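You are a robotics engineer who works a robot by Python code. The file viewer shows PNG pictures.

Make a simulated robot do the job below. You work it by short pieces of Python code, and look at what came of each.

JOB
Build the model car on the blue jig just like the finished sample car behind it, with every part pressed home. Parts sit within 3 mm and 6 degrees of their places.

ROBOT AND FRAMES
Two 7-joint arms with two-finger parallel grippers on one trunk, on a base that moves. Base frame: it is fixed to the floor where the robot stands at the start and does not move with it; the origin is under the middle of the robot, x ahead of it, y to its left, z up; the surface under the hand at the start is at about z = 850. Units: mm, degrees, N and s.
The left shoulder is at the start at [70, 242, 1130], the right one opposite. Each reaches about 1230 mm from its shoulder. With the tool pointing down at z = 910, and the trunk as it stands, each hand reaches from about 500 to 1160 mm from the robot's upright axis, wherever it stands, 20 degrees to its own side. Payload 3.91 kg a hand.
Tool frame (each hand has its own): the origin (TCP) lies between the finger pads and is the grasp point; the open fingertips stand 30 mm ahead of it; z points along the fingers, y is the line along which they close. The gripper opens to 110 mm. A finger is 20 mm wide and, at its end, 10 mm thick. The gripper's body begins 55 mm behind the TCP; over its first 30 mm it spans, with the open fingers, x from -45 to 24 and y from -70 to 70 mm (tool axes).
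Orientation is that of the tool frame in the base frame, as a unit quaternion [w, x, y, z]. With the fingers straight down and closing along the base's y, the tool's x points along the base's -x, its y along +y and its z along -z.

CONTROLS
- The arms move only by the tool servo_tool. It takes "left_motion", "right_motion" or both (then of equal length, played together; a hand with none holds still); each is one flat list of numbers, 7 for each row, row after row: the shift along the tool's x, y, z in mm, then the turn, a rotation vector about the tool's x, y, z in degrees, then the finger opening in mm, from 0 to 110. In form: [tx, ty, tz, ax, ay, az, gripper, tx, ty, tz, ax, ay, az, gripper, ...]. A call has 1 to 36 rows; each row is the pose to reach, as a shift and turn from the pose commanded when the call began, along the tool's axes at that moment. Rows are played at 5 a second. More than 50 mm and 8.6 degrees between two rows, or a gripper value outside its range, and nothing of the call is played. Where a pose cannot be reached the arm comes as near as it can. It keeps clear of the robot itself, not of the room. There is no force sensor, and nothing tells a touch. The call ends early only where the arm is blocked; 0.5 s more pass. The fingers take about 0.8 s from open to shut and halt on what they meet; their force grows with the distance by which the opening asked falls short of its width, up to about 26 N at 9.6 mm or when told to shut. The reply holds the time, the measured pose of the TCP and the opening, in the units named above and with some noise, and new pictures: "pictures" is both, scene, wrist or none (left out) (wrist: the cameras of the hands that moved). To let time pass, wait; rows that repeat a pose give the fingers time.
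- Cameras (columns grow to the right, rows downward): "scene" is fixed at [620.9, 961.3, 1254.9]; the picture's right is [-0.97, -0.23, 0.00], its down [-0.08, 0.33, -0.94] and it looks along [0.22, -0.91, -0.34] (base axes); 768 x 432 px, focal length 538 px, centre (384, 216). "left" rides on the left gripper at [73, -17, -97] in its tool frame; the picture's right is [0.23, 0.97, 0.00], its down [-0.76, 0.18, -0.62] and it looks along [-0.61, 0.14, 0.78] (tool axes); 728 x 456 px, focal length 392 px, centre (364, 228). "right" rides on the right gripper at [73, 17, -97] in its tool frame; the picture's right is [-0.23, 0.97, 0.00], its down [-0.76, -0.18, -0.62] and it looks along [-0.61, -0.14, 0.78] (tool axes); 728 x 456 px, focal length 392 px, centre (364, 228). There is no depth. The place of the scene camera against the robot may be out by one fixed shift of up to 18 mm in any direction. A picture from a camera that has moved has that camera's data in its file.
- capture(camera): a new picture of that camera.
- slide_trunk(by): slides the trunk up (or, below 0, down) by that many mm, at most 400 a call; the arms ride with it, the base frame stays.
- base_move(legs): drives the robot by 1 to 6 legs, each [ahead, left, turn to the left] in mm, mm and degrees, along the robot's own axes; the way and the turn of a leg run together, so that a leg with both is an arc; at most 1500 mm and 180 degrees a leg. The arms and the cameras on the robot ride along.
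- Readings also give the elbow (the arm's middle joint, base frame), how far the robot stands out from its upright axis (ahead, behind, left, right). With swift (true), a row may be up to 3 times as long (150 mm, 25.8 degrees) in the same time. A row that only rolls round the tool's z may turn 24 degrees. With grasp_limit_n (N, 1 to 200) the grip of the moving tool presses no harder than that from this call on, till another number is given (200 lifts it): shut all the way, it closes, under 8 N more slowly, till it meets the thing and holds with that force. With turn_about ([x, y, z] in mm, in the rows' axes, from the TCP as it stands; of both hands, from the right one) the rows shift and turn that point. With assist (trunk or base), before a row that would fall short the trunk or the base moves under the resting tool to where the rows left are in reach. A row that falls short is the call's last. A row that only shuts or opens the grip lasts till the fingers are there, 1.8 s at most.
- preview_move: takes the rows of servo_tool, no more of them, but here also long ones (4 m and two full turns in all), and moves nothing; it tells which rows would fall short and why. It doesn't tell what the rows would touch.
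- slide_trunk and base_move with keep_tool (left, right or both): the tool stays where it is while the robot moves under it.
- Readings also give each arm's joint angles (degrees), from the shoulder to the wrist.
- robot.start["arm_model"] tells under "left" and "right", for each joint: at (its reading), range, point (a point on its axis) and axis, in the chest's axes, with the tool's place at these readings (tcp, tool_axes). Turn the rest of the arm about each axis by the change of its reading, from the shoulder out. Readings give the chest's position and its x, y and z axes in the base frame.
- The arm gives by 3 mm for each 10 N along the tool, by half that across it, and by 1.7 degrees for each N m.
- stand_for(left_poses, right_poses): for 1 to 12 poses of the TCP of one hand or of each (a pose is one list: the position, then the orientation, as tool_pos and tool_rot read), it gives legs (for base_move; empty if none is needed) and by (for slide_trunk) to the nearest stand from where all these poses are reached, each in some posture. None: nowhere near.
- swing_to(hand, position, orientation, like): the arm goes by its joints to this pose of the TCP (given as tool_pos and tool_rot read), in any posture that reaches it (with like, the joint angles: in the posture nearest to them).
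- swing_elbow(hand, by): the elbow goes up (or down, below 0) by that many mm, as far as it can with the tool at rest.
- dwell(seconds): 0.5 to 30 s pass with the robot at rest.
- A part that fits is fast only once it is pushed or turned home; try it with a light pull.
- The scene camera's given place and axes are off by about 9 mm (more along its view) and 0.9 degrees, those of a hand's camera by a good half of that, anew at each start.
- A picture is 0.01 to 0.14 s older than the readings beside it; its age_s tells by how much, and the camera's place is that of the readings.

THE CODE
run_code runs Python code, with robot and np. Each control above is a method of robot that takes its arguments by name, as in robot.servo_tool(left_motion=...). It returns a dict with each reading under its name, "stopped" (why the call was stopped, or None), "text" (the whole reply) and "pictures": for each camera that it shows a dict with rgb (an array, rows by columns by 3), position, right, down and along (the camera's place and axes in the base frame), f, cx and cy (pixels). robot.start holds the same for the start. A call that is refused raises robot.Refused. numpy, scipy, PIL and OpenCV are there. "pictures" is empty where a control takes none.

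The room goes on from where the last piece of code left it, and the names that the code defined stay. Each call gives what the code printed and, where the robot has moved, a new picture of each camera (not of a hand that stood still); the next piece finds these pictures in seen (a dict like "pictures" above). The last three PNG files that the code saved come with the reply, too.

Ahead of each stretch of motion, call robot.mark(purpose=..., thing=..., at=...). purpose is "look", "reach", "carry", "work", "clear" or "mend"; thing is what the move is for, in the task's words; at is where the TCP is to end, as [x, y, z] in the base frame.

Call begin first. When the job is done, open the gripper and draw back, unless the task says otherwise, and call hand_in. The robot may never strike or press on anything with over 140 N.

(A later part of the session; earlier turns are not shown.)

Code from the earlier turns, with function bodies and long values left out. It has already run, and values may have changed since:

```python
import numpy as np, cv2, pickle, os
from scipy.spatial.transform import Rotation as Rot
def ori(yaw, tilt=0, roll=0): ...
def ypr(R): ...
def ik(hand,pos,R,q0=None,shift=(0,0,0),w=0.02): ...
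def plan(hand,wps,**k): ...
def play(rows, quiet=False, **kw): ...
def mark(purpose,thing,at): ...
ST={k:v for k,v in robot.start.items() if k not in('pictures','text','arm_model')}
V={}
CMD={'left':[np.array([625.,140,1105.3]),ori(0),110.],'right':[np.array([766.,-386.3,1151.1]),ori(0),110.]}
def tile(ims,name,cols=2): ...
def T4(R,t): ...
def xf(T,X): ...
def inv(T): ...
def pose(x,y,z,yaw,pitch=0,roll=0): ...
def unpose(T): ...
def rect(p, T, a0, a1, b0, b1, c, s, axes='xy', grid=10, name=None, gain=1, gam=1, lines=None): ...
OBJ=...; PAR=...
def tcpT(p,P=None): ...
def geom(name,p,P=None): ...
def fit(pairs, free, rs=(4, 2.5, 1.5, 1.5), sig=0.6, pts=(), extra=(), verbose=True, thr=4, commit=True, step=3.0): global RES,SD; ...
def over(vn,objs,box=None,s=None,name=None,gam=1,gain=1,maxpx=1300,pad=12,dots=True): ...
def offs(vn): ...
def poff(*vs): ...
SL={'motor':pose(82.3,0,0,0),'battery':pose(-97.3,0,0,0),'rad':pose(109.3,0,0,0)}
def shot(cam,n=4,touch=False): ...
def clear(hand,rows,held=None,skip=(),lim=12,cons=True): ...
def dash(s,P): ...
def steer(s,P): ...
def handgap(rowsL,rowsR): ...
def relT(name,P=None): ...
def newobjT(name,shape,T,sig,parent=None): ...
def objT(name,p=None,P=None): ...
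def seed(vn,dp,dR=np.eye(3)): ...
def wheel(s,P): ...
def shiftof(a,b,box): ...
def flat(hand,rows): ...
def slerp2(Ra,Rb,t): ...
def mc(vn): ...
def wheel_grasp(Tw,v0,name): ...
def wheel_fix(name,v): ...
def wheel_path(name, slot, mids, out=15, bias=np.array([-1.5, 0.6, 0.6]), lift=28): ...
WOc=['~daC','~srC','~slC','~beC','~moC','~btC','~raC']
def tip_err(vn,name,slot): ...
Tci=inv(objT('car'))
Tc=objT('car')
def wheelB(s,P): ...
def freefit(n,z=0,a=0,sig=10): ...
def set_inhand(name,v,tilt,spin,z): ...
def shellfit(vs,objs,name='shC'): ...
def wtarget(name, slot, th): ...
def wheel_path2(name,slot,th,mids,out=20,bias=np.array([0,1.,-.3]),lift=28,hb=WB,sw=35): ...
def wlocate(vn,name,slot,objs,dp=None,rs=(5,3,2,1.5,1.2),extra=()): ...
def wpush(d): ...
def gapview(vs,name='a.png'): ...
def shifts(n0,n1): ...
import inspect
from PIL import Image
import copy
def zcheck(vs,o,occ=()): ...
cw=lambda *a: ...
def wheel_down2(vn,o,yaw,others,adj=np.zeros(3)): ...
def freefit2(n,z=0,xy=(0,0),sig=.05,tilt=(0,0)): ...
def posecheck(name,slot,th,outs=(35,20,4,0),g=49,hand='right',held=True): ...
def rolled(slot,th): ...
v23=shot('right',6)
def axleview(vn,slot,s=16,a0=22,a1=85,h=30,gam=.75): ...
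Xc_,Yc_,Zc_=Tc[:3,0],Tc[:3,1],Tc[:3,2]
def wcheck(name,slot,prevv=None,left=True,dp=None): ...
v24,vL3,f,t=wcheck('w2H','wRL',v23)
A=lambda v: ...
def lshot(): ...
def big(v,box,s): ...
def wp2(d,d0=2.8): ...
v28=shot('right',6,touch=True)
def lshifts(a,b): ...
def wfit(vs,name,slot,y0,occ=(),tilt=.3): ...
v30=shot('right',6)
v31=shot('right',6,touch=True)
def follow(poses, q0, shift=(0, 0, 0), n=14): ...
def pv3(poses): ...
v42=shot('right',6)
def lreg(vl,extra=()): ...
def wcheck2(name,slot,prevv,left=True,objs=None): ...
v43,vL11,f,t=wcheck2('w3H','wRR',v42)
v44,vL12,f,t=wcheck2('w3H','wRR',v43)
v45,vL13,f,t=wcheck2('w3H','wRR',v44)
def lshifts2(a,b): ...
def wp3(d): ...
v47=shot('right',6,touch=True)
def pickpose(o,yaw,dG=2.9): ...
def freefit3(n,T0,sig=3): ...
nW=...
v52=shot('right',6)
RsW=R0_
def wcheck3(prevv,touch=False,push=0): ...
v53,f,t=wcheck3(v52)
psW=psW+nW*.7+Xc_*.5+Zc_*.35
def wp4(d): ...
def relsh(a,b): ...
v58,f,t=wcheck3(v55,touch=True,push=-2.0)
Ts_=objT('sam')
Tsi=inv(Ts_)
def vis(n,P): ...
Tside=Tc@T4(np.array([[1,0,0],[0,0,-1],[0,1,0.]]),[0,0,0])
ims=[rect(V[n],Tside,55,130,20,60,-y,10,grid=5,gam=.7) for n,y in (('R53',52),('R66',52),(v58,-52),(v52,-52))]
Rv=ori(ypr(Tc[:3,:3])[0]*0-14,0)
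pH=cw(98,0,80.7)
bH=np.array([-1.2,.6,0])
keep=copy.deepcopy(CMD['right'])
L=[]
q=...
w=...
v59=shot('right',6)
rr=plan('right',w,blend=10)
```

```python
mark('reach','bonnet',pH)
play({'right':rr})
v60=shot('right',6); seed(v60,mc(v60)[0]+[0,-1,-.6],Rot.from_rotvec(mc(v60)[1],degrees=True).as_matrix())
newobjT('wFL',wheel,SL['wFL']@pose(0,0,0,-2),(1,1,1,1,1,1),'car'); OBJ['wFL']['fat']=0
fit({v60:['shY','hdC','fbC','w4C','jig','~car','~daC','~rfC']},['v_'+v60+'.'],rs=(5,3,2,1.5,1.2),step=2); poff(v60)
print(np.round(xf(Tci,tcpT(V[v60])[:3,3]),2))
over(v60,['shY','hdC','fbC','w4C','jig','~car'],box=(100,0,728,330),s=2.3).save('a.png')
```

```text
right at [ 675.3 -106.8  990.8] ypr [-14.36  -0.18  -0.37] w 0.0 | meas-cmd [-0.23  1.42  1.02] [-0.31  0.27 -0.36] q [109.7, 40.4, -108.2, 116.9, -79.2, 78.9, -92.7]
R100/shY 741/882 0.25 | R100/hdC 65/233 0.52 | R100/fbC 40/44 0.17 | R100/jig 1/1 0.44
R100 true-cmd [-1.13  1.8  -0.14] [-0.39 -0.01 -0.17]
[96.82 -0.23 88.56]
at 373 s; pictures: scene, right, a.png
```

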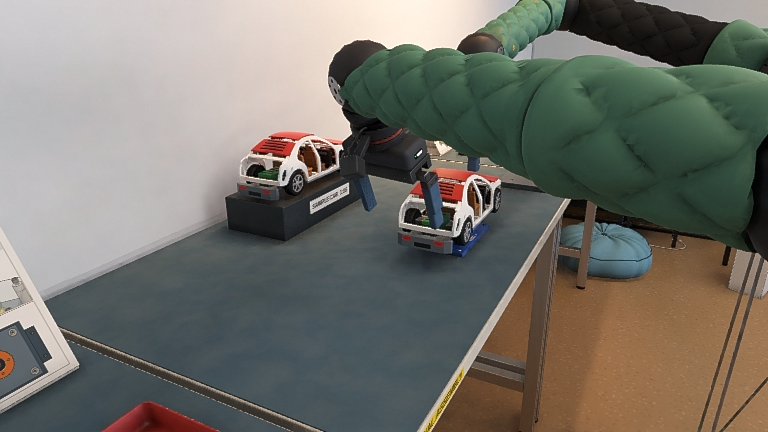

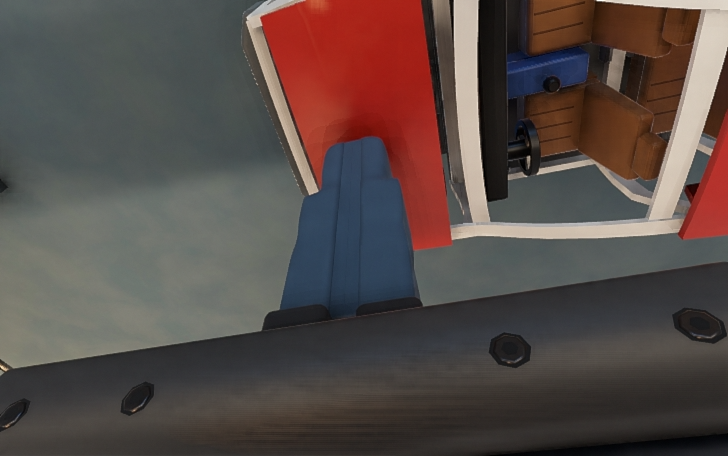

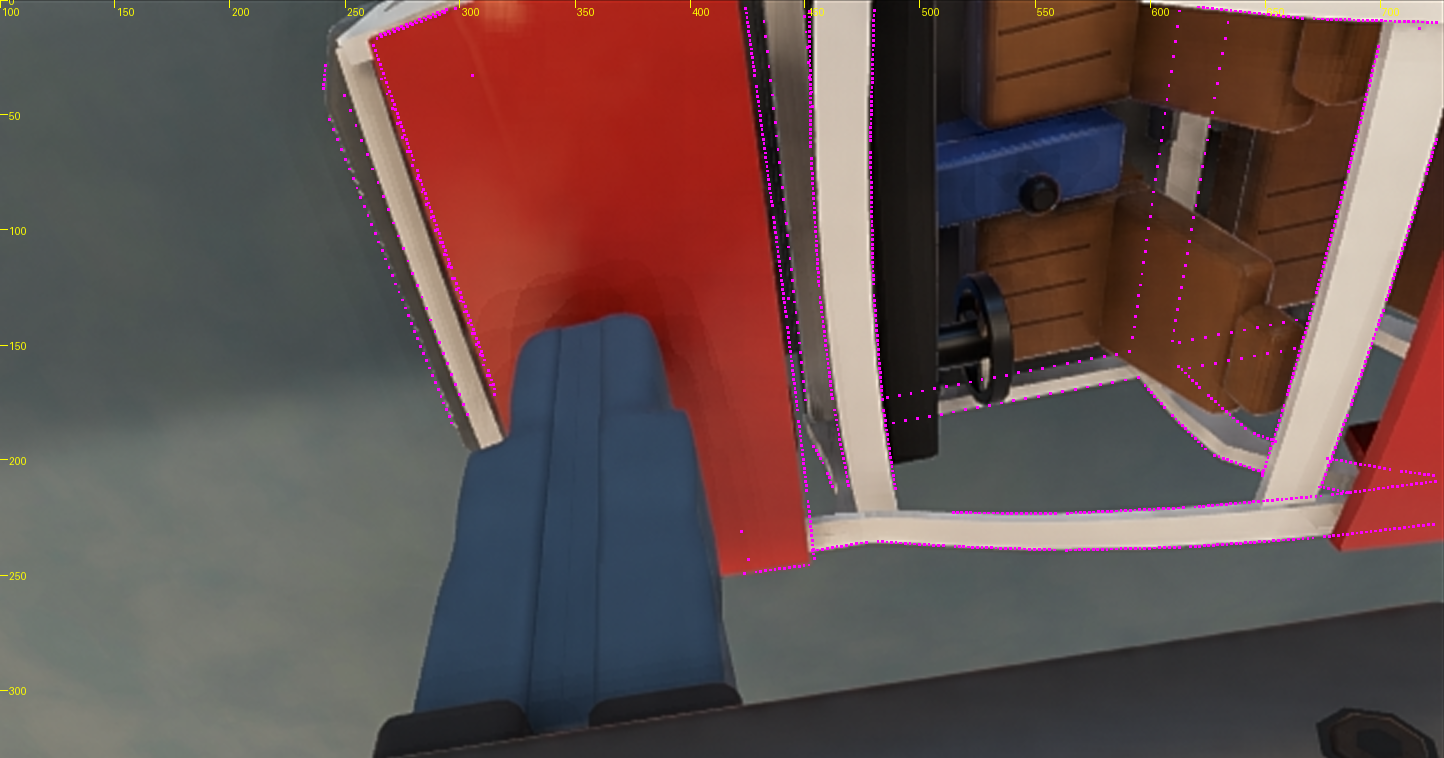

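```python
p0,R0_,g0=CMD['right']; pc2=p0-Zc_*7.9+Xc_*.8
mark('work','bonnet',pc2)
play({'right':[(pc2+Zc_*d,R0_,0) for d in (4,1,-1.2)]})
v61=shot('right',6,touch=True); vLa=shot('left',6)
play({'right':[(pc2+Zc_*d,R0_,0) for d in (-3.5,-6,-8.5)]})
v62=shot('right',6,touch=True); vLb2=shot('left',6)
for v,pz in((v61,1.2),(v62,8.5)):
    seed(v,offs(v60)[0]+Zc_*pz,offs(v60)[1]); fit({v:['shY','~hdC','fbC','~car','~daC','~rfC']},['v_'+v+'.'],rs=(4,3,2,1.5,1.2),step=2); poff(v); print(np.round(xf(Tci,tcpT(V[v])[:3,3]),2))
print('hood far corner',shiftof(A(v61),A(v62),(415,215,450,255)),'pillar',shiftof(A(v61),A(v62),(640,170,728,245)),'cowl',shiftof(A(v61),A(v62),(460,150,530,245)),'console',shiftof(A(v61),A(v62),(515,20,600,170)))
lshifts2(vLa,vLb2)
```

```text
right at [ 674.2 -107.2  982.5] ypr [-14.36  -0.07  -0.36] w 0.0 | meas-cmd [-1.16  1.81  1.82] [-0.33  0.16 -0.36] q [110.3, 40.3, -109.3, 116.9, -79.1, 78.1, -92.8]
right at [ 674.1 -107.2  982.1] ypr [-14.36  -0.09  -0.24] w 0.0 | meas-cmd [-1.28  1.81  8.72] [-0.21  0.14 -0.36] q [110.0, 40.3, -109.2, 116.8, -79.3, 78.0, -92.8]
R101/shY 766/923 0.24 | R101/fbC 38/42 0.24
R101 true-cmd [-1.33  1.26  1.84] [-0.27  0.02 -0.26]
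[98.19 -0.28 81.44]
R102/shY 781/927 0.24 | R102/fbC 39/42 0.27
R102 true-cmd [-1.34  1.46  8.74] [-0.28 -0.16 -0.34]
[98.   -0.33 81.04]
Traceback (most recent call last):
  File "code347", line 9, in <module>
    print('hood far corner',shiftof(A(v61),A(v62),(415,215,450,255)),'pillar',shiftof(A(v61),A(v62),(640,170,728,245)),'cowl',shiftof(A(v61),A(v62),(460,150,530,245)),'console',shiftof(A(v61),A(v62),(515,20,600,170)))
                            ~~~~~~~^^^^^^^^^^^^^^^^^^^^^^^^^^^^^^^^^
  File "code194", line 13, in shiftof
    W=np.eye(2,3,dtype=np.float32); cc,W=cv2.findTransformECC(A,B,W,cv2.MOTION_TRANSLATION,(3,100,1e-6),None,3); return np.round(W[:,2],2)
                                         ~~~~~~~~~~~~~~~~~~~~^^^^^^^^^^^^^^^^^^^^^^^^^^^^^^^^^^^^^^^^^^^^^^^^^^
cv2.error: OpenCV(4.12.0) /io/opencv/modules/video/src/ecc.cpp:574: error: (-7:Iterations do not converge) NaN encountered. in function 'findTransformECC'
at 375 s; pictures: scene, right
```

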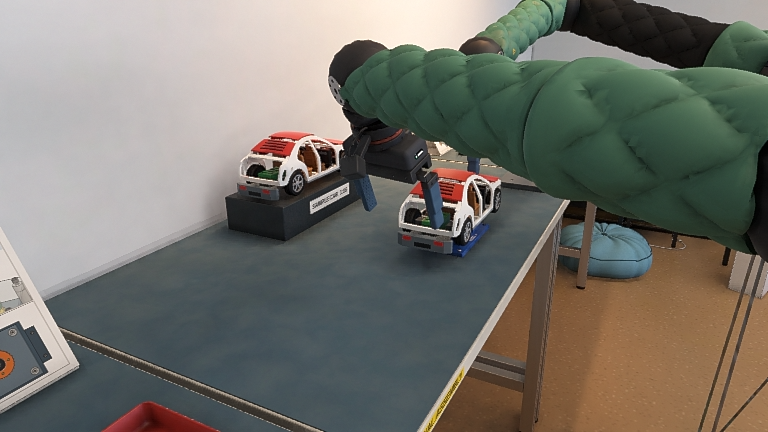

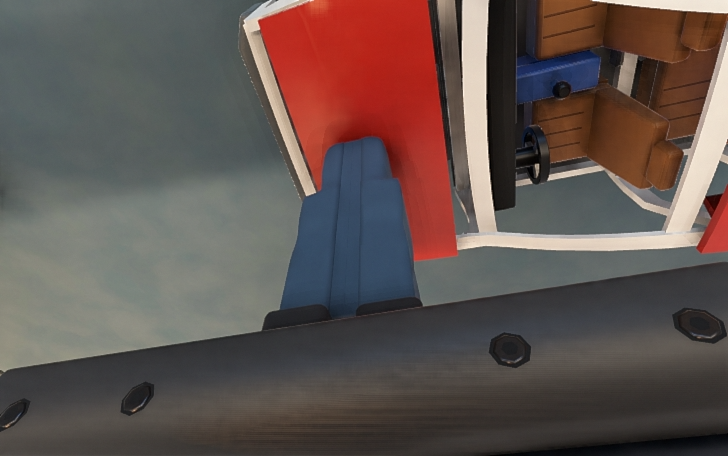

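```python
for nm,b in (('hood rear edge+corner',(420,235,462,268)),('hood front corner',(258,8,290,40)),('pillar',(660,180,728,258)),('cowl',(465,170,530,255)),('console',(525,40,600,180))):
    try: print(nm,shiftof(A(v61),A(v62),b))
    except Exception as e: print(nm,'x')
for v in (v60,v61,v62):
    newobjT('hz',OBJ['hdC']['shape'],relT('hdC')@pose(0,-.4,0,-.3),(1,1,1,.5,.5,.5),'car')
    fit({v:['hz','~shY']},['hz.'],rs=(3,2,1.5,1.2),step=1.5); print(v,np.round(unpose(relT('hz')),2))
for a,b in ((vLa,vLb2),):
    print('bumper',shiftof(A(a),A(b),(330,140,425,185)),'tail bar',shiftof(A(a),A(b),(300,184,455,218)),'far post',shiftof(A(a),A(b),(440,205,462,270)))
tile([big(v,(400,190,520,280),6) for v in (v61,v62)]+[big(v,(225,0,345,90),6) for v in (v61,v62)],'a.png',cols=2)
```

```text
hood rear edge+corner [0.09 0.21]
hood front corner [-0.35  0.32]
pillar [0.2  0.17]
cowl [-0.01  0.17]
console [-0.27  0.  ]
R100/hz 314/315 0.13
R100 [ 9.306e+01 -7.000e-02  3.483e+01 -1.300e-01 -3.200e-01 -0.000e+00]
R101/hz 270/336 0.19
R101 [92.67 -1.14 36.98 -1.05 -1.18 -2.11]
R102/hz 335/338 0.12
R102 [ 9.302e+01 -2.400e-01  3.467e+01 -2.900e-01 -4.400e-01 -4.000e-02]
bumper [0.4  0.15] tail bar [0.43 0.09] far post [0.56 0.15]
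at 375 s; pictures: a.png
```

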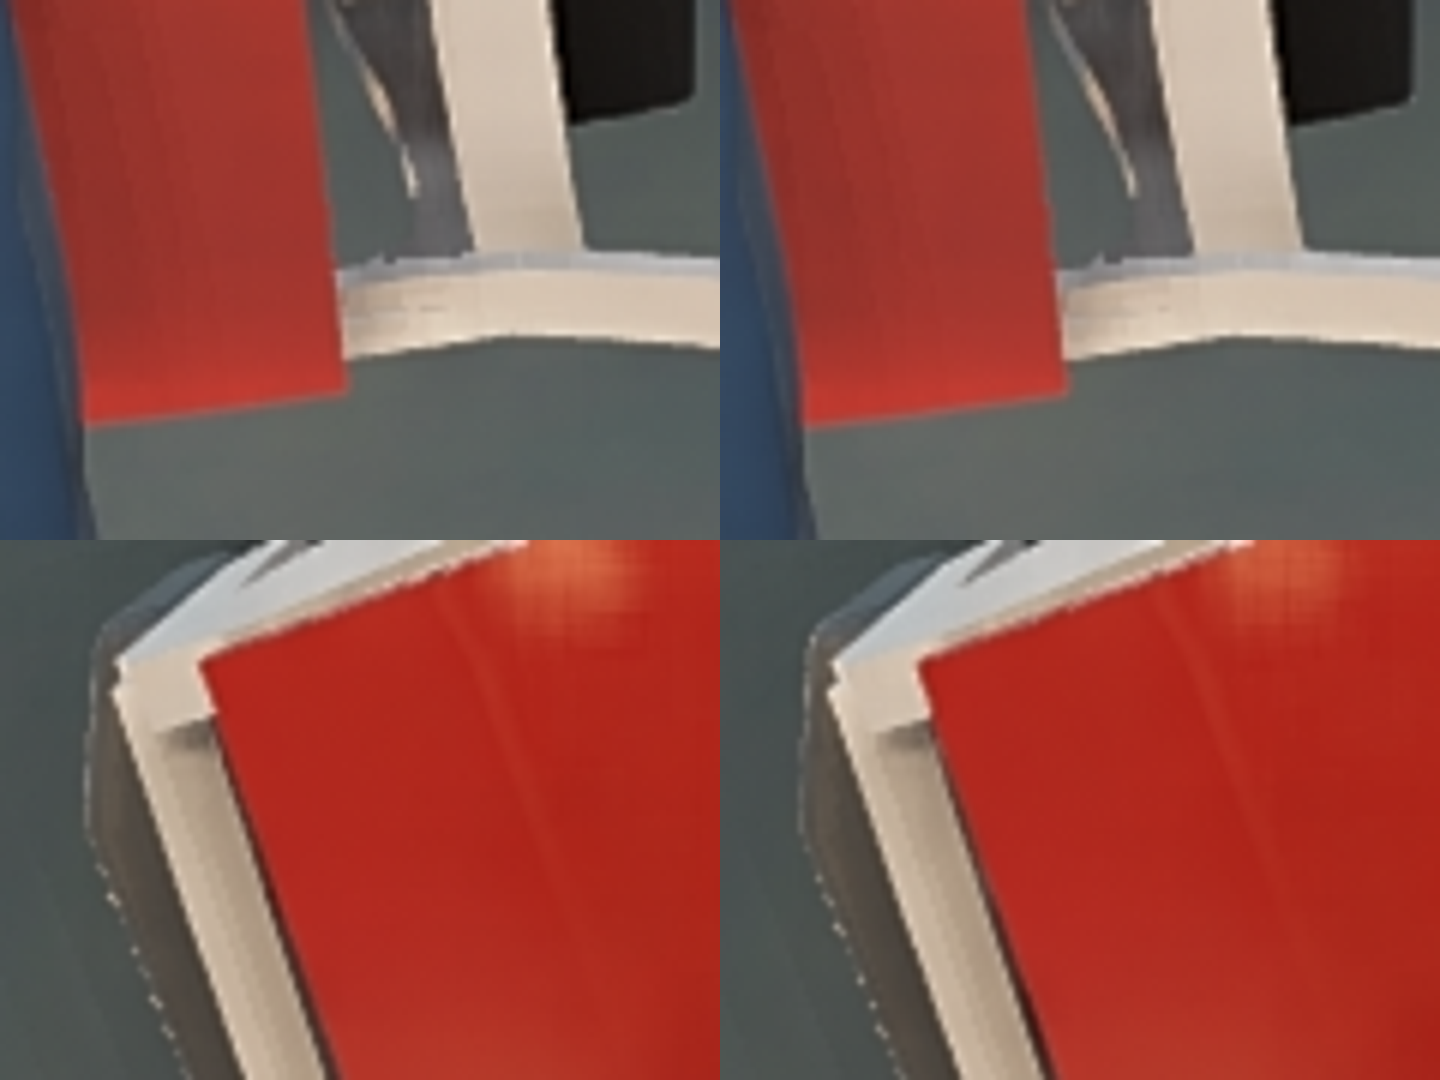

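```python
b=offs(v60)[0]*[1,.8,0]; ztop=relT('rfC')[2,3]
G=geom('rfC') if False else None
pR=cw(-22,0,88.2+30)-b
print(np.round(xf(Tci,tcpT(V['L94'])[:3,3]),1),np.round(xf(Tci,tcpT(V['L93'])[:3,3]),1))
w=[(pc2+Zc_*10,R0_,0,45),(cw(55,0,128)-b,R0_,0),(pR+Zc_*15+Xc_*8,R0_,0),(pR+Zc_*6,R0_,0,25)]
rr=plan('right',w,blend=10); print(len(rr),robot.preview_move(right_motion=flat('right',rr))['text'][:100]); c=clear('right',rr[1:-1],lim=20,cons=False)
print([np.round(xf(Tci,r[0])).tolist() for r in rr],min(handgap([tuple(CMD['left'])]*len(rr),rr)))
```

```text
[-18.7  -2.6 131.9] [-20.1  -1.3 124.2]
5 every row is in reach
clearance (3 rows): {('fingers', 'car'): (15.0, 2)}
[[96.0, 1.0, 92.0], [66.0, 1.0, 119.0], [28.0, 1.0, 130.0], [-12.0, 1.0, 132.0], [-21.0, 1.0, 124.0]] 148.1
at 375 s; pictures: scene
```

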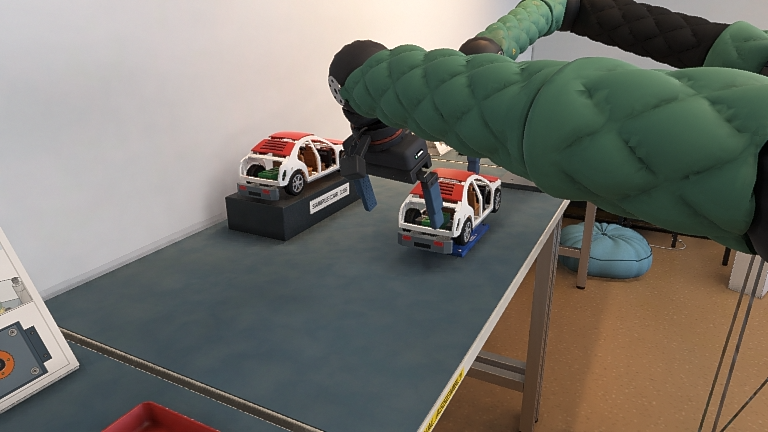

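```python
mark('mend','body shell',pR)
play({'right':[(pc2+Zc_*1,R0_,0)]+rr+[(pR+Zc_*d,R0_,0) for d in (2,-1)]})
v63=shot('right',6,touch=True); vLc=shot('left',6)
play({'right':[(pR+Zc_*d,R0_,0) for d in (-4,-7.5,-10.8)]})
v64=shot('right',6,touch=True); vLd=shot('left',6)
for v,pz in((v63,1.2),(v64,11)):
    seed(v,offs(v60)[0]+Zc_*pz,offs(v60)[1]); fit({v:['shY','rfC','~lvC','~hdC','~car','~daC']},['v_'+v+'.'],rs=(5,3,2,1.5,1.2),step=2); poff(v); print(np.round(xf(Tci,tcpT(V[v])[:3,3]),2))
for a,b in ((vLa,vLc),(vLc,vLd)):
    print('bumper',shiftof(A(a),A(b),(330,140,425,185)),'tail bar',shiftof(A(a),A(b),(300,184,455,218)),'far post',shiftof(A(a),A(b),(440,205,462,270)))
```

```text
right at [ 705.     8.7 1020.1] ypr [-14.25  -0.31  -0.27] w 0.0 | meas-cmd [0.45 1.33 1.85] [-0.19  0.37 -0.25] q [110.0, 27.8, -105.3, 107.7, -75.1, 79.6, -89.5]
right at [ 704.7    8.6 1019.8] ypr [-14.25   0.23   0.03] w 0.0 | meas-cmd [ 0.13  1.24 11.35] [-0.03 -0.23 -0.25] q [109.9, 27.8, -105.8, 107.7, -75.5, 78.8, -89.5]
R103/shY 943/1134 0.33 | R103/rfC 328/337 0.46
R103 true-cmd [-1.27  0.96  1.13] [-0.37 -0.11 -0.15]
[-2.1500e+01 -1.0000e-02  1.1833e+02]
R104/shY 948/1137 0.30 | R104/rfC 329/337 0.45
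R104 true-cmd [-1.48  0.77 10.64] [-0.05 -0.52 -0.19]
[-21.26  -0.15 118.04]
bumper [-0.19  0.54] tail bar [-0.58  0.19] far post [-0.53  0.04]
bumper [ 1.08 -0.41] tail bar [ 0.95 -0.41] far post [ 1.11 -0.35]
at 378 s; pictures: scene, right
```

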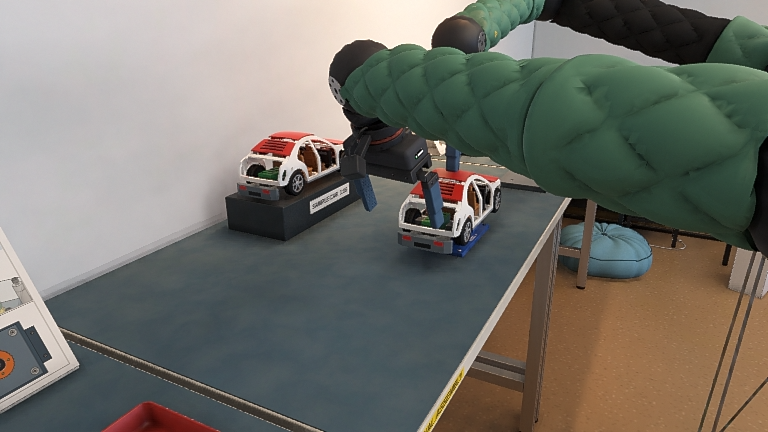

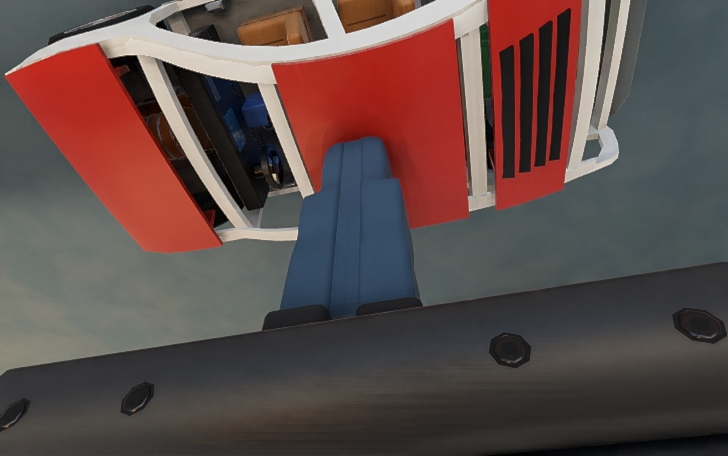

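```python
seed(v47,offs(v45)[0]+nW*5,offs(v45)[1]); fit({v47:['car','jig','~shY','~rbC']+WOc},['v_'+v47+'.'],rs=(6,4,3,2,1.5,1.2),step=2); poff(v47)
ims=[rect(V[v47],Tside,-165,-120,-25,15,35,14,grid=5,gam=.7),rect(V[v28],Tside,-165,-120,-25,15,-35,14,grid=5,gam=.7),
     rect(V[v31],Tside,105,150,-25,15,-35,14,grid=5,gam=.6),rect(V[v58],Tside,105,150,-25,15,35,14,grid=5,gam=.5)]
tile(ims,'a.png',cols=2)
def chk(vs,o,occ,sig=(1,.3,1,.3,.3,.3),par=None):
    par=par or OBJ[o]['parent']
    newobjT('tz',OBJ[o]['shape'],inv(objT(par))@objT(o),sig,par); 
    if 'fat' in OBJ[o]: OBJ['tz']['fat']=OBJ[o]['fat']
    T0=relT('tz').copy(); fit({v:['tz']+['~'+x for x in occ] for v in vs},['tz.'],rs=(2.5,1.5,1.2),step=1)
    print(o,vs,'shift',np.round(relT('tz')[:3,3]-T0[:3,3],2),'now',np.round(xf(Tci,objT('tz')[:3,3]),2),'rot',np.round(unpose(inv(T0)@relT('tz'))[3:],1))
chk([v23,v24],'daC',['shC','slC','swC','srC','coC','car'],sig=(1,.3,1,.3,2,.3)); chk([v23,v24],'swC',['shC','slC','daC'],sig=(2,.3,1,.3,.3,.3))
chk([v60,v62],'daC',['shY','hdC','swC'],sig=(1,.3,.3,.3,2,.3)); chk([v60,v62],'swC',['shY','daC'],sig=(2,.5,.3,.3,.3,.3))
chk([v42,v43],'daC',['shY','srC','car'],sig=(1,.3,1,.3,2,.3))
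chk([v63,v64],'lvC',['shY','rfC'],sig=(1,1,1,.5,.5,.5)); chk([v63,v64],'rfC',['shY'],sig=(1,1,1,.5,.5,.5)); chk([v63,v64],'hdC',['shY'],sig=(1,1,1,.5,.5,.5))
```

```text
R88/car 120/165 0.17 | R88/jig 193/220 0.24
R88 true-cmd [-9.15  2.24  1.86] [-0.04  0.42  0.21]
R71/tz 141/166 0.43 | R72/tz 147/166 0.37
daC ['R71', 'R72'] shift [-0.82 -0.1  -0.13] now [45.48 -0.1   0.07] rot [0.6 0.9 0.3]
R71/tz 55/88 0.50 | R72/tz 49/90 0.40
swC ['R71', 'R72'] shift [-0.54 -0.    0.15] now [29.76 23.9  29.85] rot [-0.1  0.1 -0.1]
R100/tz 52/53 0.14 | R102/tz 51/54 0.12
daC ['R100', 'R102'] shift [ 0.22 -0.3  -0.27] now [46.52 -0.3  -0.07] rot [-0.  -0.3 -0. ]
R100/tz 58/62 0.34 | R102/tz 59/61 0.31
swC ['R100', 'R102'] shift [-0.7  -0.14 -0.02] now [29.6  23.76 29.68] rot [ 0.  -0.2  0.1]
R83/tz 160/166 0.34 | R84/tz 190/190 0.39
daC ['R83', 'R84'] shift [ 0.74 -0.21  0.15] now [47.04 -0.21  0.35] rot [ 0.3 -2.   0. ]
R103/tz 430/552 0.27 | R104/tz 433/550 0.24
lvC ['R103', 'R104'] shift [-0.9   0.49 -0.15] now [-86.15   0.49  49.91] rot [ 0.4  0.9 -0.8]
R103/tz 636/656 0.13 | R104/tz 636/654 0.13
rfC ['R103', 'R104'] shift [-0.03 -0.75  0.79] now [-29.76  -0.75  72.13] rot [-0.2  1.  -1.4]
R103/tz 813/817 0.19 | R104/tz 820/823 0.20
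hdC ['R103', 'R104'] shift [ 1.33 -0.14 -0.23] now [93.43 -0.14 34.76] rot [ 0.3 -0.6  0.3]
at 378 s; pictures: a.png
```

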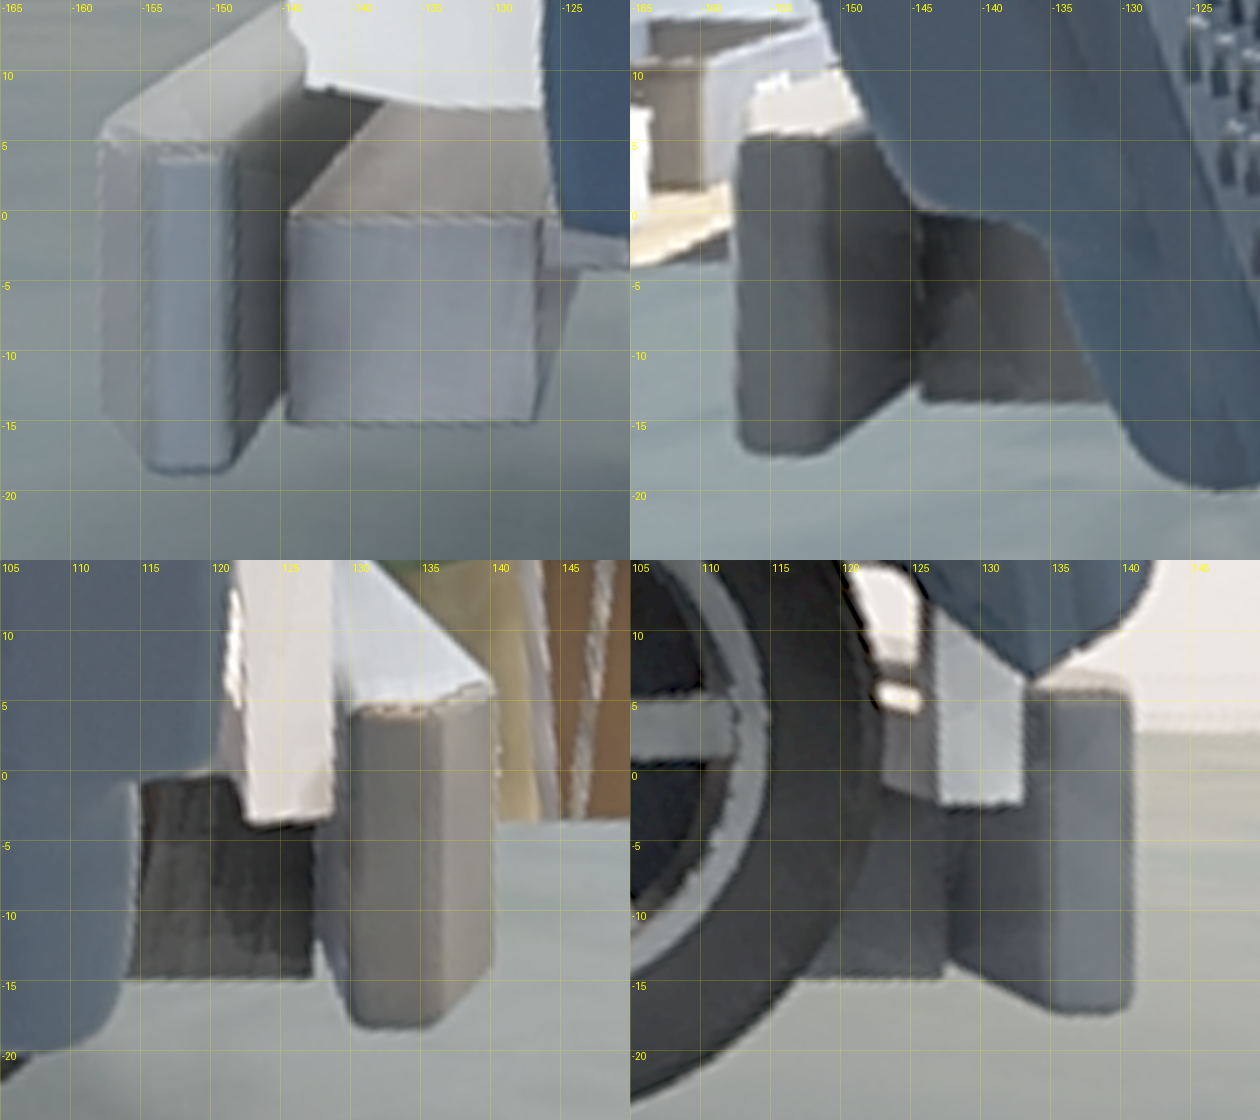

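```python
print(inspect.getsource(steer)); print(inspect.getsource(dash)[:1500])
print({k:round(float(v),2) for k,v in PAR.items() if k.split('.')[0] in('sw','st','da')})
P_=np.array([38,24,29.6])
print([(n,vis(n,xf(Ts_,P_)),np.round(xf(Tsi,np.array(V[n]['position']))).astype(int).tolist()) for n in V if 'position' in V[n] and vis(n,xf(Ts_,P_)) and vis(n,xf(Ts_,P_))[2]<300])
print([(n,vis(n,xf(Tc,P_)),np.round(xf(Tci,np.array(V[n]['position']))).astype(int).tolist()) for n in V if 'position' in V[n] and vis(n,xf(Tc,P_)) and vis(n,xf(Tc,P_))[2]<230])
```

```text
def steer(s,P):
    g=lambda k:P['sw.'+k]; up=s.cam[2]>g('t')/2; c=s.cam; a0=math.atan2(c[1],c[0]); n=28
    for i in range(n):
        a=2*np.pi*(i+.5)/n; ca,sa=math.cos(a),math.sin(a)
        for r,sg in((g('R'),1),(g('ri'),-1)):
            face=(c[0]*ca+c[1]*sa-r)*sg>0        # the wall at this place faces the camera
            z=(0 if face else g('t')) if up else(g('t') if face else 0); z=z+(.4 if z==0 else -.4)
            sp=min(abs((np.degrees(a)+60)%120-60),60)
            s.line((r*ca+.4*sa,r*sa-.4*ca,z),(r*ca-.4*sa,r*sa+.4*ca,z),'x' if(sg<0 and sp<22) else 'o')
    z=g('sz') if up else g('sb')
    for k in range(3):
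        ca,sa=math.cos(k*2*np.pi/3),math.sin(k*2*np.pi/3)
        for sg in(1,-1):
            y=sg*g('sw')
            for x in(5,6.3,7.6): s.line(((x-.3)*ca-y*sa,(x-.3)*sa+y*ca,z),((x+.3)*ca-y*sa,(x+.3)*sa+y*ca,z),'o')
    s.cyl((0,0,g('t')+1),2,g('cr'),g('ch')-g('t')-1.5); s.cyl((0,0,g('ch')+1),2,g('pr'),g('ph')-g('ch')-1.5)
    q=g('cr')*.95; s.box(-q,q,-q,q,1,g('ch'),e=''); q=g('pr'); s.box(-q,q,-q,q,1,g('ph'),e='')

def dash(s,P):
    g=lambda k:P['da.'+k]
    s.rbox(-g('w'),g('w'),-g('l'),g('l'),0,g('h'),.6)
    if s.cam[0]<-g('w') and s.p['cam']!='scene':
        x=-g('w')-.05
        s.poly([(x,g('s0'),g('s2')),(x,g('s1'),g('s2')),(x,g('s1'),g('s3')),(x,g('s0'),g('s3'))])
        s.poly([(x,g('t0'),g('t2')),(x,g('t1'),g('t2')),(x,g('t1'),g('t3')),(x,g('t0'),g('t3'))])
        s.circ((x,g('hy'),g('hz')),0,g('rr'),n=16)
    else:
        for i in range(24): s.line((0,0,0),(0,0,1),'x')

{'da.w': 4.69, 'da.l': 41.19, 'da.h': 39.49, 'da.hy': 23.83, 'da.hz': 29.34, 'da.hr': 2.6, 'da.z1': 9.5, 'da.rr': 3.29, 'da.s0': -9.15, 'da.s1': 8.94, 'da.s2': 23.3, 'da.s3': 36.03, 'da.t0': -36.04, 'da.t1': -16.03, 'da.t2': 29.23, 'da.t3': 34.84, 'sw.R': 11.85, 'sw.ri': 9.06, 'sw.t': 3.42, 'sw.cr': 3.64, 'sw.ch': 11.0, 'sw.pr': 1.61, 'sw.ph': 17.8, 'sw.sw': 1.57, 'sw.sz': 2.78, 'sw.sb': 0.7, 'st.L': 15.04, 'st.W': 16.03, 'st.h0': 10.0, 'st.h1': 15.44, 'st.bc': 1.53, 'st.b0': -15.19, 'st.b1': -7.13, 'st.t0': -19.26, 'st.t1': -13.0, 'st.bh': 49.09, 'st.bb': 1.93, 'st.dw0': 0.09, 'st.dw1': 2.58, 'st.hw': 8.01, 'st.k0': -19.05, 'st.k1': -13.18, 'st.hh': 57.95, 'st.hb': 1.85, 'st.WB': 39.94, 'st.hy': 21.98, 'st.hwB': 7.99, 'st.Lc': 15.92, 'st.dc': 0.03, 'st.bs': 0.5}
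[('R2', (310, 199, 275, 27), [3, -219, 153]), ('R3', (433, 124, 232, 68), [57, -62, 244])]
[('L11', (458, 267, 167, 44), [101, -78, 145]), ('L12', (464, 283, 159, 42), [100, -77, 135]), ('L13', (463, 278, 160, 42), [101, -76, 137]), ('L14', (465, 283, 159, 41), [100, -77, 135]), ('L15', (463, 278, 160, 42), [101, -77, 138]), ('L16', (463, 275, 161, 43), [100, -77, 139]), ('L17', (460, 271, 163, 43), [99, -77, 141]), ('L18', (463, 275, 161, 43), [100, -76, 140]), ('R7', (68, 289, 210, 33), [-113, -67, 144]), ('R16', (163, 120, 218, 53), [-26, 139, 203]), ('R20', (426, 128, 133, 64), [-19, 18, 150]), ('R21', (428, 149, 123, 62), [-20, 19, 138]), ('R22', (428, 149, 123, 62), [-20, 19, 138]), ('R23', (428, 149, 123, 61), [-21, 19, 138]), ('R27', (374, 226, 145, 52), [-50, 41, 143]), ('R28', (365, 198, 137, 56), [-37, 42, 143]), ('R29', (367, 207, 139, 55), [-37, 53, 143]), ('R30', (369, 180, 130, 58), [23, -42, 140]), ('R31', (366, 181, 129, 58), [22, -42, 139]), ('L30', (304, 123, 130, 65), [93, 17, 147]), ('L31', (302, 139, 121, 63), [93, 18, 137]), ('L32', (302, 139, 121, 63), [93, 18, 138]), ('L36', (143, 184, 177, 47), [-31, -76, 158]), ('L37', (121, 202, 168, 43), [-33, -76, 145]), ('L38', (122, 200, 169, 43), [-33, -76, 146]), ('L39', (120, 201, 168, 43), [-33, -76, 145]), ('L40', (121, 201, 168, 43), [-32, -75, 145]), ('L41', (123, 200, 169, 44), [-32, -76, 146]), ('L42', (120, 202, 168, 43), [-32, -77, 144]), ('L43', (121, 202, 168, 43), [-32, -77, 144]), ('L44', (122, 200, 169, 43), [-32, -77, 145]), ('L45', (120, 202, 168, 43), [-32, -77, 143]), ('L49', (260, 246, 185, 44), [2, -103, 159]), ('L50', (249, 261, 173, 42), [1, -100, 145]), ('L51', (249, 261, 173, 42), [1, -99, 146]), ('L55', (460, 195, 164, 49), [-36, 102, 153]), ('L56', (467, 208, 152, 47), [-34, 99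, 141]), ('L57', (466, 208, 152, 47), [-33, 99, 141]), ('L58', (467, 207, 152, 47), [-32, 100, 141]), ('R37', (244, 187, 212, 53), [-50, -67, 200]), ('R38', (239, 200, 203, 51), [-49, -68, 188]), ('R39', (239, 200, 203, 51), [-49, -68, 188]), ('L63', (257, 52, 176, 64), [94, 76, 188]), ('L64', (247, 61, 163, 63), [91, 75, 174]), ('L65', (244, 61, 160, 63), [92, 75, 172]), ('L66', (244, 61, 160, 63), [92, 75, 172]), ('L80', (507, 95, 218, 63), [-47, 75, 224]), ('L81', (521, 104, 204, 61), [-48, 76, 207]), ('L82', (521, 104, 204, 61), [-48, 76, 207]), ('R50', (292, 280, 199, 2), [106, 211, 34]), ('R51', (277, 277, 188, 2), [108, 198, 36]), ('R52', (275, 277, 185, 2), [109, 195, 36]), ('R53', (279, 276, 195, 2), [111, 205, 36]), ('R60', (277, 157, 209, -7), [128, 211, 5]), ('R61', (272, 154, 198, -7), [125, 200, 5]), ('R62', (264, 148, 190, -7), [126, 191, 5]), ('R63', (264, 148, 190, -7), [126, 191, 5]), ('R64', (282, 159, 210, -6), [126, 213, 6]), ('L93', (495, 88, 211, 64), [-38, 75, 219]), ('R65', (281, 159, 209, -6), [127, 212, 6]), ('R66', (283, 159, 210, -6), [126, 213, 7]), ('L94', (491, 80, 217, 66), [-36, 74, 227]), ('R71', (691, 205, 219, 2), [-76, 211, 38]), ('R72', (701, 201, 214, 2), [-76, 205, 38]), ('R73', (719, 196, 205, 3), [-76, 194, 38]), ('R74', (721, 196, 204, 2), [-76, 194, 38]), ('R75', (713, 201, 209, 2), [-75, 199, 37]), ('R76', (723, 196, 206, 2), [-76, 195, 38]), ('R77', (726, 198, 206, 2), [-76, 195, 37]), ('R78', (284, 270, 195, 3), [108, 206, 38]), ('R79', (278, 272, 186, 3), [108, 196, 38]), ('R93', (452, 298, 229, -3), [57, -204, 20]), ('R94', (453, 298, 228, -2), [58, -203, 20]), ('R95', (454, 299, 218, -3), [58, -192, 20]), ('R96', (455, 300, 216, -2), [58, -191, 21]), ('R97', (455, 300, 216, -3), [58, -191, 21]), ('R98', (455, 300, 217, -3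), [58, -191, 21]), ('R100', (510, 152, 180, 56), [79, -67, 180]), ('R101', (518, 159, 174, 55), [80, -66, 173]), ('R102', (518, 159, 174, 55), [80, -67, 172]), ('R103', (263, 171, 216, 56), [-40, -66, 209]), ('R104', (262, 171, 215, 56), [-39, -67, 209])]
at 378 s; pictures: none, as the robot has not moved
```

```python
ims=[rect(V[n],Tc,22,56,8,40,29.6,16,grid=5,gam=.5,gain=1.15) for n in ('R100','R102','L31')]+[rect(V['R3'],Ts_,22,56,8,40,29.6,16,grid=5,gam=.5,gain=1.15)]
ims+=[rect(V[n],Tside,22,56,14,46,-24,16,grid=5,gam=.5,gain=1.15) for n in ('R71','R72')]
tile(ims,'a.png',cols=3)
```

```text
at 378 s; pictures: a.png
```

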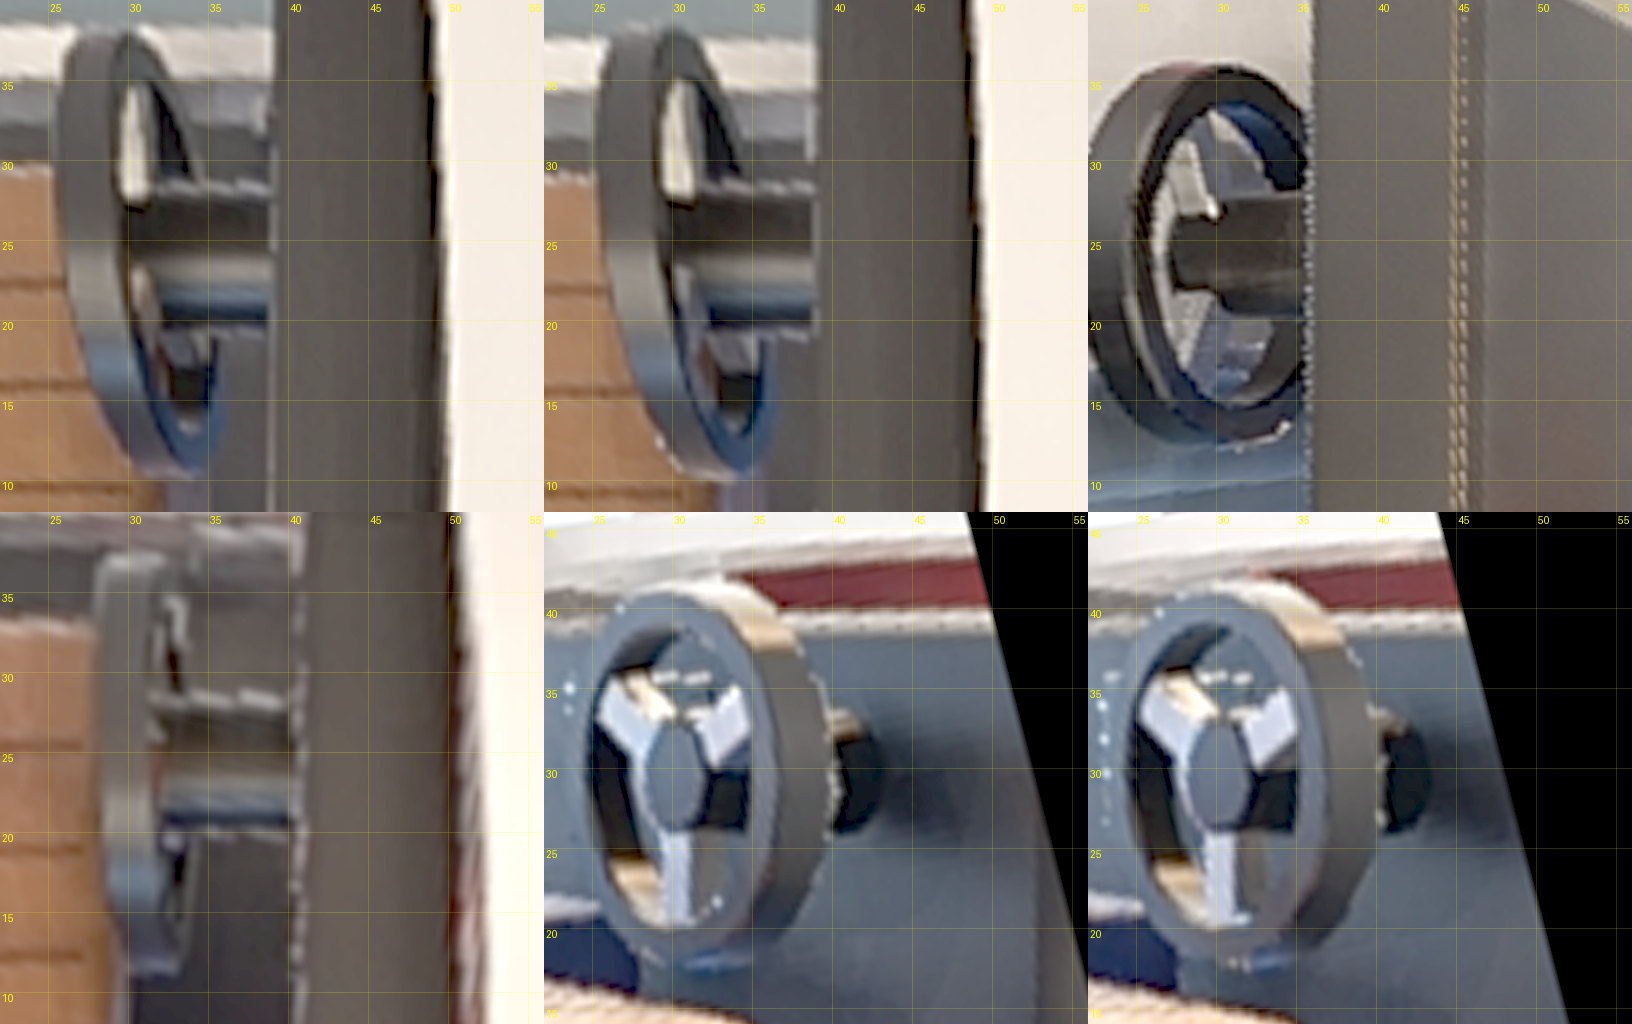

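```python
def swrel(vs,occ):
    newobjT('dz',OBJ['daC']['shape'],relT('daC'),(1,.5,.5,.3,1.5,.3),'car')
    newobjT('sz',OBJ['swC']['shape'],relT('swC'),(2,.3,.3,.3,.3,.3),'dz')
    fit({v:['dz','sz']+['~'+x for x in occ] for v in vs},['dz.','sz.'],rs=(3,2,1.5,1.2),step=1)
    print(vs,'dash',np.round(unpose(relT('dz')),2),'wheel rel',np.round(relT('sz')[:3,3],2))
swrel(['R20','R21'],['coC']); swrel(['R30','R31'],['coC','srC']); swrel(['L31','L32'],['coC']); swrel(['R21','R30','L31','R28'],['coC'])
swrel(['L37','L44'],['coC','slC','srC','beC'])
ims=[rect(V[n],Tc,24,52,10,38,29.6,18,grid=5,gam=.45,gain=1.2) for n in ('R30','R31','R21')]
tile(ims,'a.png',cols=3)
```

```text
R20/dz 66/349 0.53 | R20/sz 29/92 0.31 | R21/dz 378/378 0.18 | R21/sz 15/92 0.46
['R20', 'R21'] dash [ 4.6e+01  5.5e-01  5.4e-01 -2.1e-01 -3.0e-02  4.0e-02] wheel rel [-15.29  23.53  29.48]
R30/dz 271/292 0.42 | R30/sz 33/76 0.36 | R31/dz 234/286 0.53 | R31/sz 68/76 0.49
['R30', 'R31'] dash [ 4.63e+01  2.70e-01  3.30e-01 -2.00e-02  3.60e-01 -7.60e-01] wheel rel [-16.85  23.61  29.36]
L31/dz 210/210 0.27 | L31/sz 27/42 0.27 | L32/dz 210/210 0.26 | L32/sz 26/42 0.26
['L31', 'L32'] dash [ 4.63e+01  1.50e-01  1.04e+00 -3.00e-01 -5.10e-01  3.00e-02] wheel rel [-14.73  23.49  29.5 ]
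R21/dz 346/354 0.22 | R21/sz 12/93 0.33 | R30/dz 223/271 0.55 | R30/sz 33/76 0.19 | L31/dz 199/210 0.24 | L31/sz 30/50 0.48 | R28/dz 76/164 0.46 | R28/sz 40/73 0.54
['R21', 'R30', 'L31', 'R28'] dash [46.09  0.32  0.2  -0.35  0.27 -0.1 ] wheel rel [-16.15  23.91  29.23]
L37/dz 332/338 0.22 | L37/sz 61/64 0.35 | L44/dz 329/337 0.23 | L44/sz 62/64 0.36
['L37', 'L44'] dash [45.87 -0.25  0.22 -0.18 -0.11 -0.28] wheel rel [-16.43  23.94  29.81]
at 378 s; pictures: a.png
```

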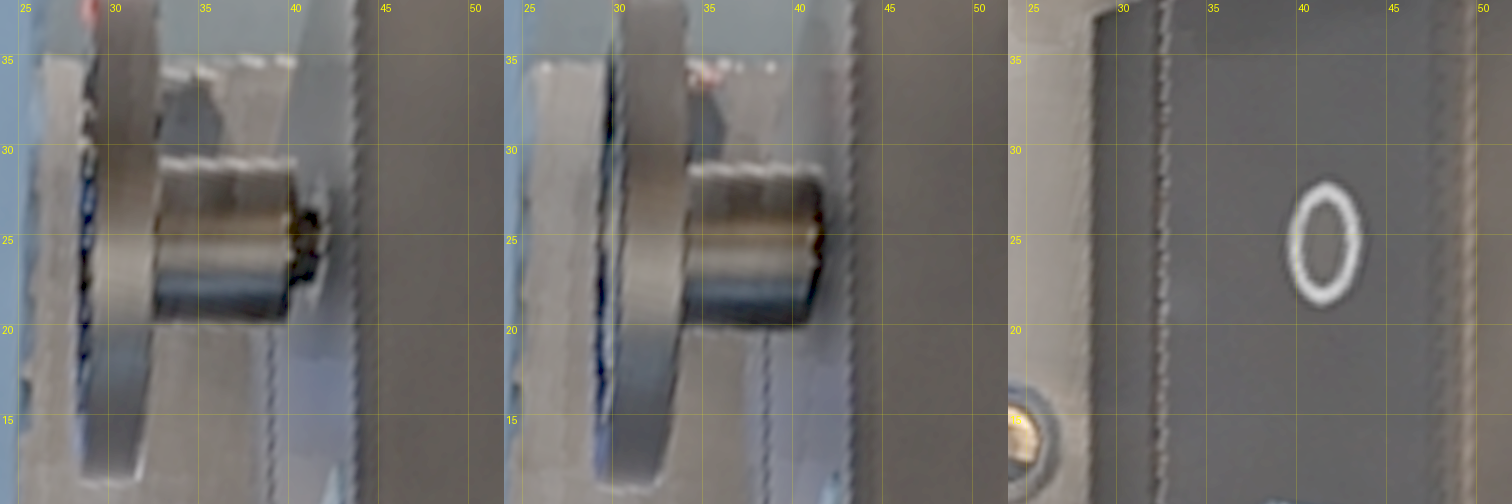

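```python
inner=['slC','srC','beC','btC','coC','daC','moC','raC']
def zchk(vs,o,extra,sh):
    chk(vs,o,[x for x in inner if x!=o]+[sh,'car','rfC','lvC']+extra,sig=(1,.25,2,.02,.02,.02))
newobjT('w3C',wheel,SL['wRR'],(1,1,1,1,1,1),'car'); OBJ['w3C']['fat']=0
newobjT('w2C',wheel,SL['wRL'],(1,1,1,1,1,1),'car'); OBJ['w2C']['fat']=0
for o in ('slC','srC','coC','beC'): zchk([v23,v24],o,['w2H'],'shC')
for o in ('slC','beC','btC'): zchk([v30,v31],o,['wFL','w2C'],'shY')
for o in ('srC','coC'): zchk([v44,v45],o,['w3H'],'shY')
for o in ('srC','beC'): zchk([v47],o,['w3C'],'shY')
zchk([v42,v43],'moC',['w3H'],'shY')
print({k:round(float(v),2) for k,v in PAR.items() if k.split('.')[0] in('bt','ba','co')})
```

```text
R71/tz 169/181 0.21 | R72/tz 184/189 0.20
slC ['R71', 'R72'] shift [ 0.25 -0.07  0.29] now [11.86 23.7   0.29] rot [ 0. -0. -0.]
R71/tz 47/47 0.46 | R72/tz 67/67 0.46
srC ['R71', 'R72'] shift [-0.19 -0.16 -0.16] now [ 11.16 -23.76  -0.16] rot [ 0. -0.  0.]
R71/tz 36/39 0.12 | R72/tz 35/39 0.11
coC ['R71', 'R72'] shift [-0.05 -0.01 -0.65] now [ 2.145e+01 -1.000e-02 -6.500e-01] rot [-0. -0.  0.]
R71/tz 33/33 0.22 | R72/tz 36/37 0.22
beC ['R71', 'R72'] shift [-0.3  -0.    0.07] now [-36.63  -0.3    0.07] rot [ 0.  0. -0.]
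R78/tz 78/85 0.33 | R79/tz 104/119 0.33
slC ['R78', 'R79'] shift [ 0.05 -0.09 -0.12] now [11.66 23.68 -0.12] rot [-0. -0. -0.]
R78/tz 107/111 0.47 | R79/tz 105/105 0.33
beC ['R78', 'R79'] shift [ 0.74  0.33 -0.16] now [-3.559e+01  3.000e-02 -1.600e-01] rot [ 0.  0. -0.]
R78/tz 26/28 0.22 | R79/tz 27/30 0.18
btC ['R78', 'R79'] shift [-0.58  0.04  0.36] now [-9.702e+01  4.000e-02  3.600e-01] rot [-0.  0.  0.]
R85/tz 60/60 0.27 | R86/tz 61/62 0.16
srC ['R85', 'R86'] shift [ 0.24 -0.21  0.4 ] now [ 11.59 -23.81   0.4 ] rot [-0. -0. -0.]
R85/tz 23/23 0.09 | R86/tz 22/22 0.08
coC ['R85', 'R86'] shift [ 0.91 -0.04 -0.49] now [22.41 -0.04 -0.49] rot [-0.  0.  0.]
R88/tz 92/98 0.16
srC ['R88'] shift [ 0.44 -0.02  0.3 ] now [ 11.79 -23.62   0.3 ] rot [-0. -0. -0.]
R88/tz 31/34 0.15
beC ['R88'] shift [0.37 0.03 0.24] now [-35.96  -0.27   0.24] rot [ 0. -0. -0.]
R83/tz 14/16 0.24 | R84/tz 15/15 0.51
moC ['R83', 'R84'] shift [-0.    0.04  0.82] now [8.257e+01 4.000e-02 8.200e-01] rot [ 0.  0. -0.]
{'bt.l': 27.99, 'bt.w': 16.0, 'bt.h': 23.6, 'bt.b': 1.14, 'bt.rw': 2.5, 'bt.rl': 12.0, 'bt.rp': 11.6, 'bt.rh': 1.0, 'co.l': 16.86, 'co.w': 5.96, 'co.h': 20.31, 'co.kz': 27.74, 'co.kr': 2.83}
at 378 s; pictures: none, as the robot has not moved
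```

```python
pE=cw(20,-130,215)
mark('clear','model car',pE)
w=[(pR+Zc_*25,R0_,0,60),(pE,R0_,110)]
rr=[(pR+Zc_*1.5,R0_,0)]
keep=copy.deepcopy(CMD['right']); CMD['right']=[rr[0][0],R0_,0]; rr+=plan('right',w,blend=15); CMD['right']=keep
print(len(rr),robot.preview_move(right_motion=flat('right',rr))['text'][:100],[(np.round(xf(Tci,r[0])).tolist(),round(r[2])) for r in rr])
clear('right',rr[2:],lim=20,cons=False); print(min(handgap([tuple(CMD['left'])]*len(rr),rr)))
r=play({'right':rr}); print(r['stopped'],ST['left_gripper_width'],ST['right_gripper_width'])
vE=shot('right',6); vLE=shot('left',6)
s=[robot.capture(camera='scene')['pictures']['scene']['rgb'].astype(float) for _ in range(4)]
S_=Image.fromarray(np.clip(np.mean(s,0),0,255).astype(np.uint8)).crop((215,110,535,280)).resize((1600,850),Image.LANCZOS); S_.save('a.png')
big(vE,(130,0,630,300),3).rotate(180).save('b.png')
big(vLE,(270,120,490,350),4).rotate(180).save('c.png')
```

```text
6 every row is in reach [([-21.0, 1.0, 120.0], 0), ([-20.0, -2.0, 143.0], 3), ([-8.0, -39.0, 165.0], 33), ([3.0, -75.0, 185.0], 64), ([14.0, -112.0, 205.0], 95), ([20.0, -130.0, 215.0], 110)]
clearance (4 rows): {}
148.0
right at [ 566.8    1.2 1117.4] ypr [-14.25  -0.09  -0.24] w 110.1 | meas-cmd [-0.08  1.48  1.65] [-0.21  0.14 -0.25] q [119.0, 31.6, -100.0, 122.3, -66.3, 82.2, -78.8]
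None 109.9 110.1
at 379 s; pictures: scene, right, a.png, b.png, c.png
```

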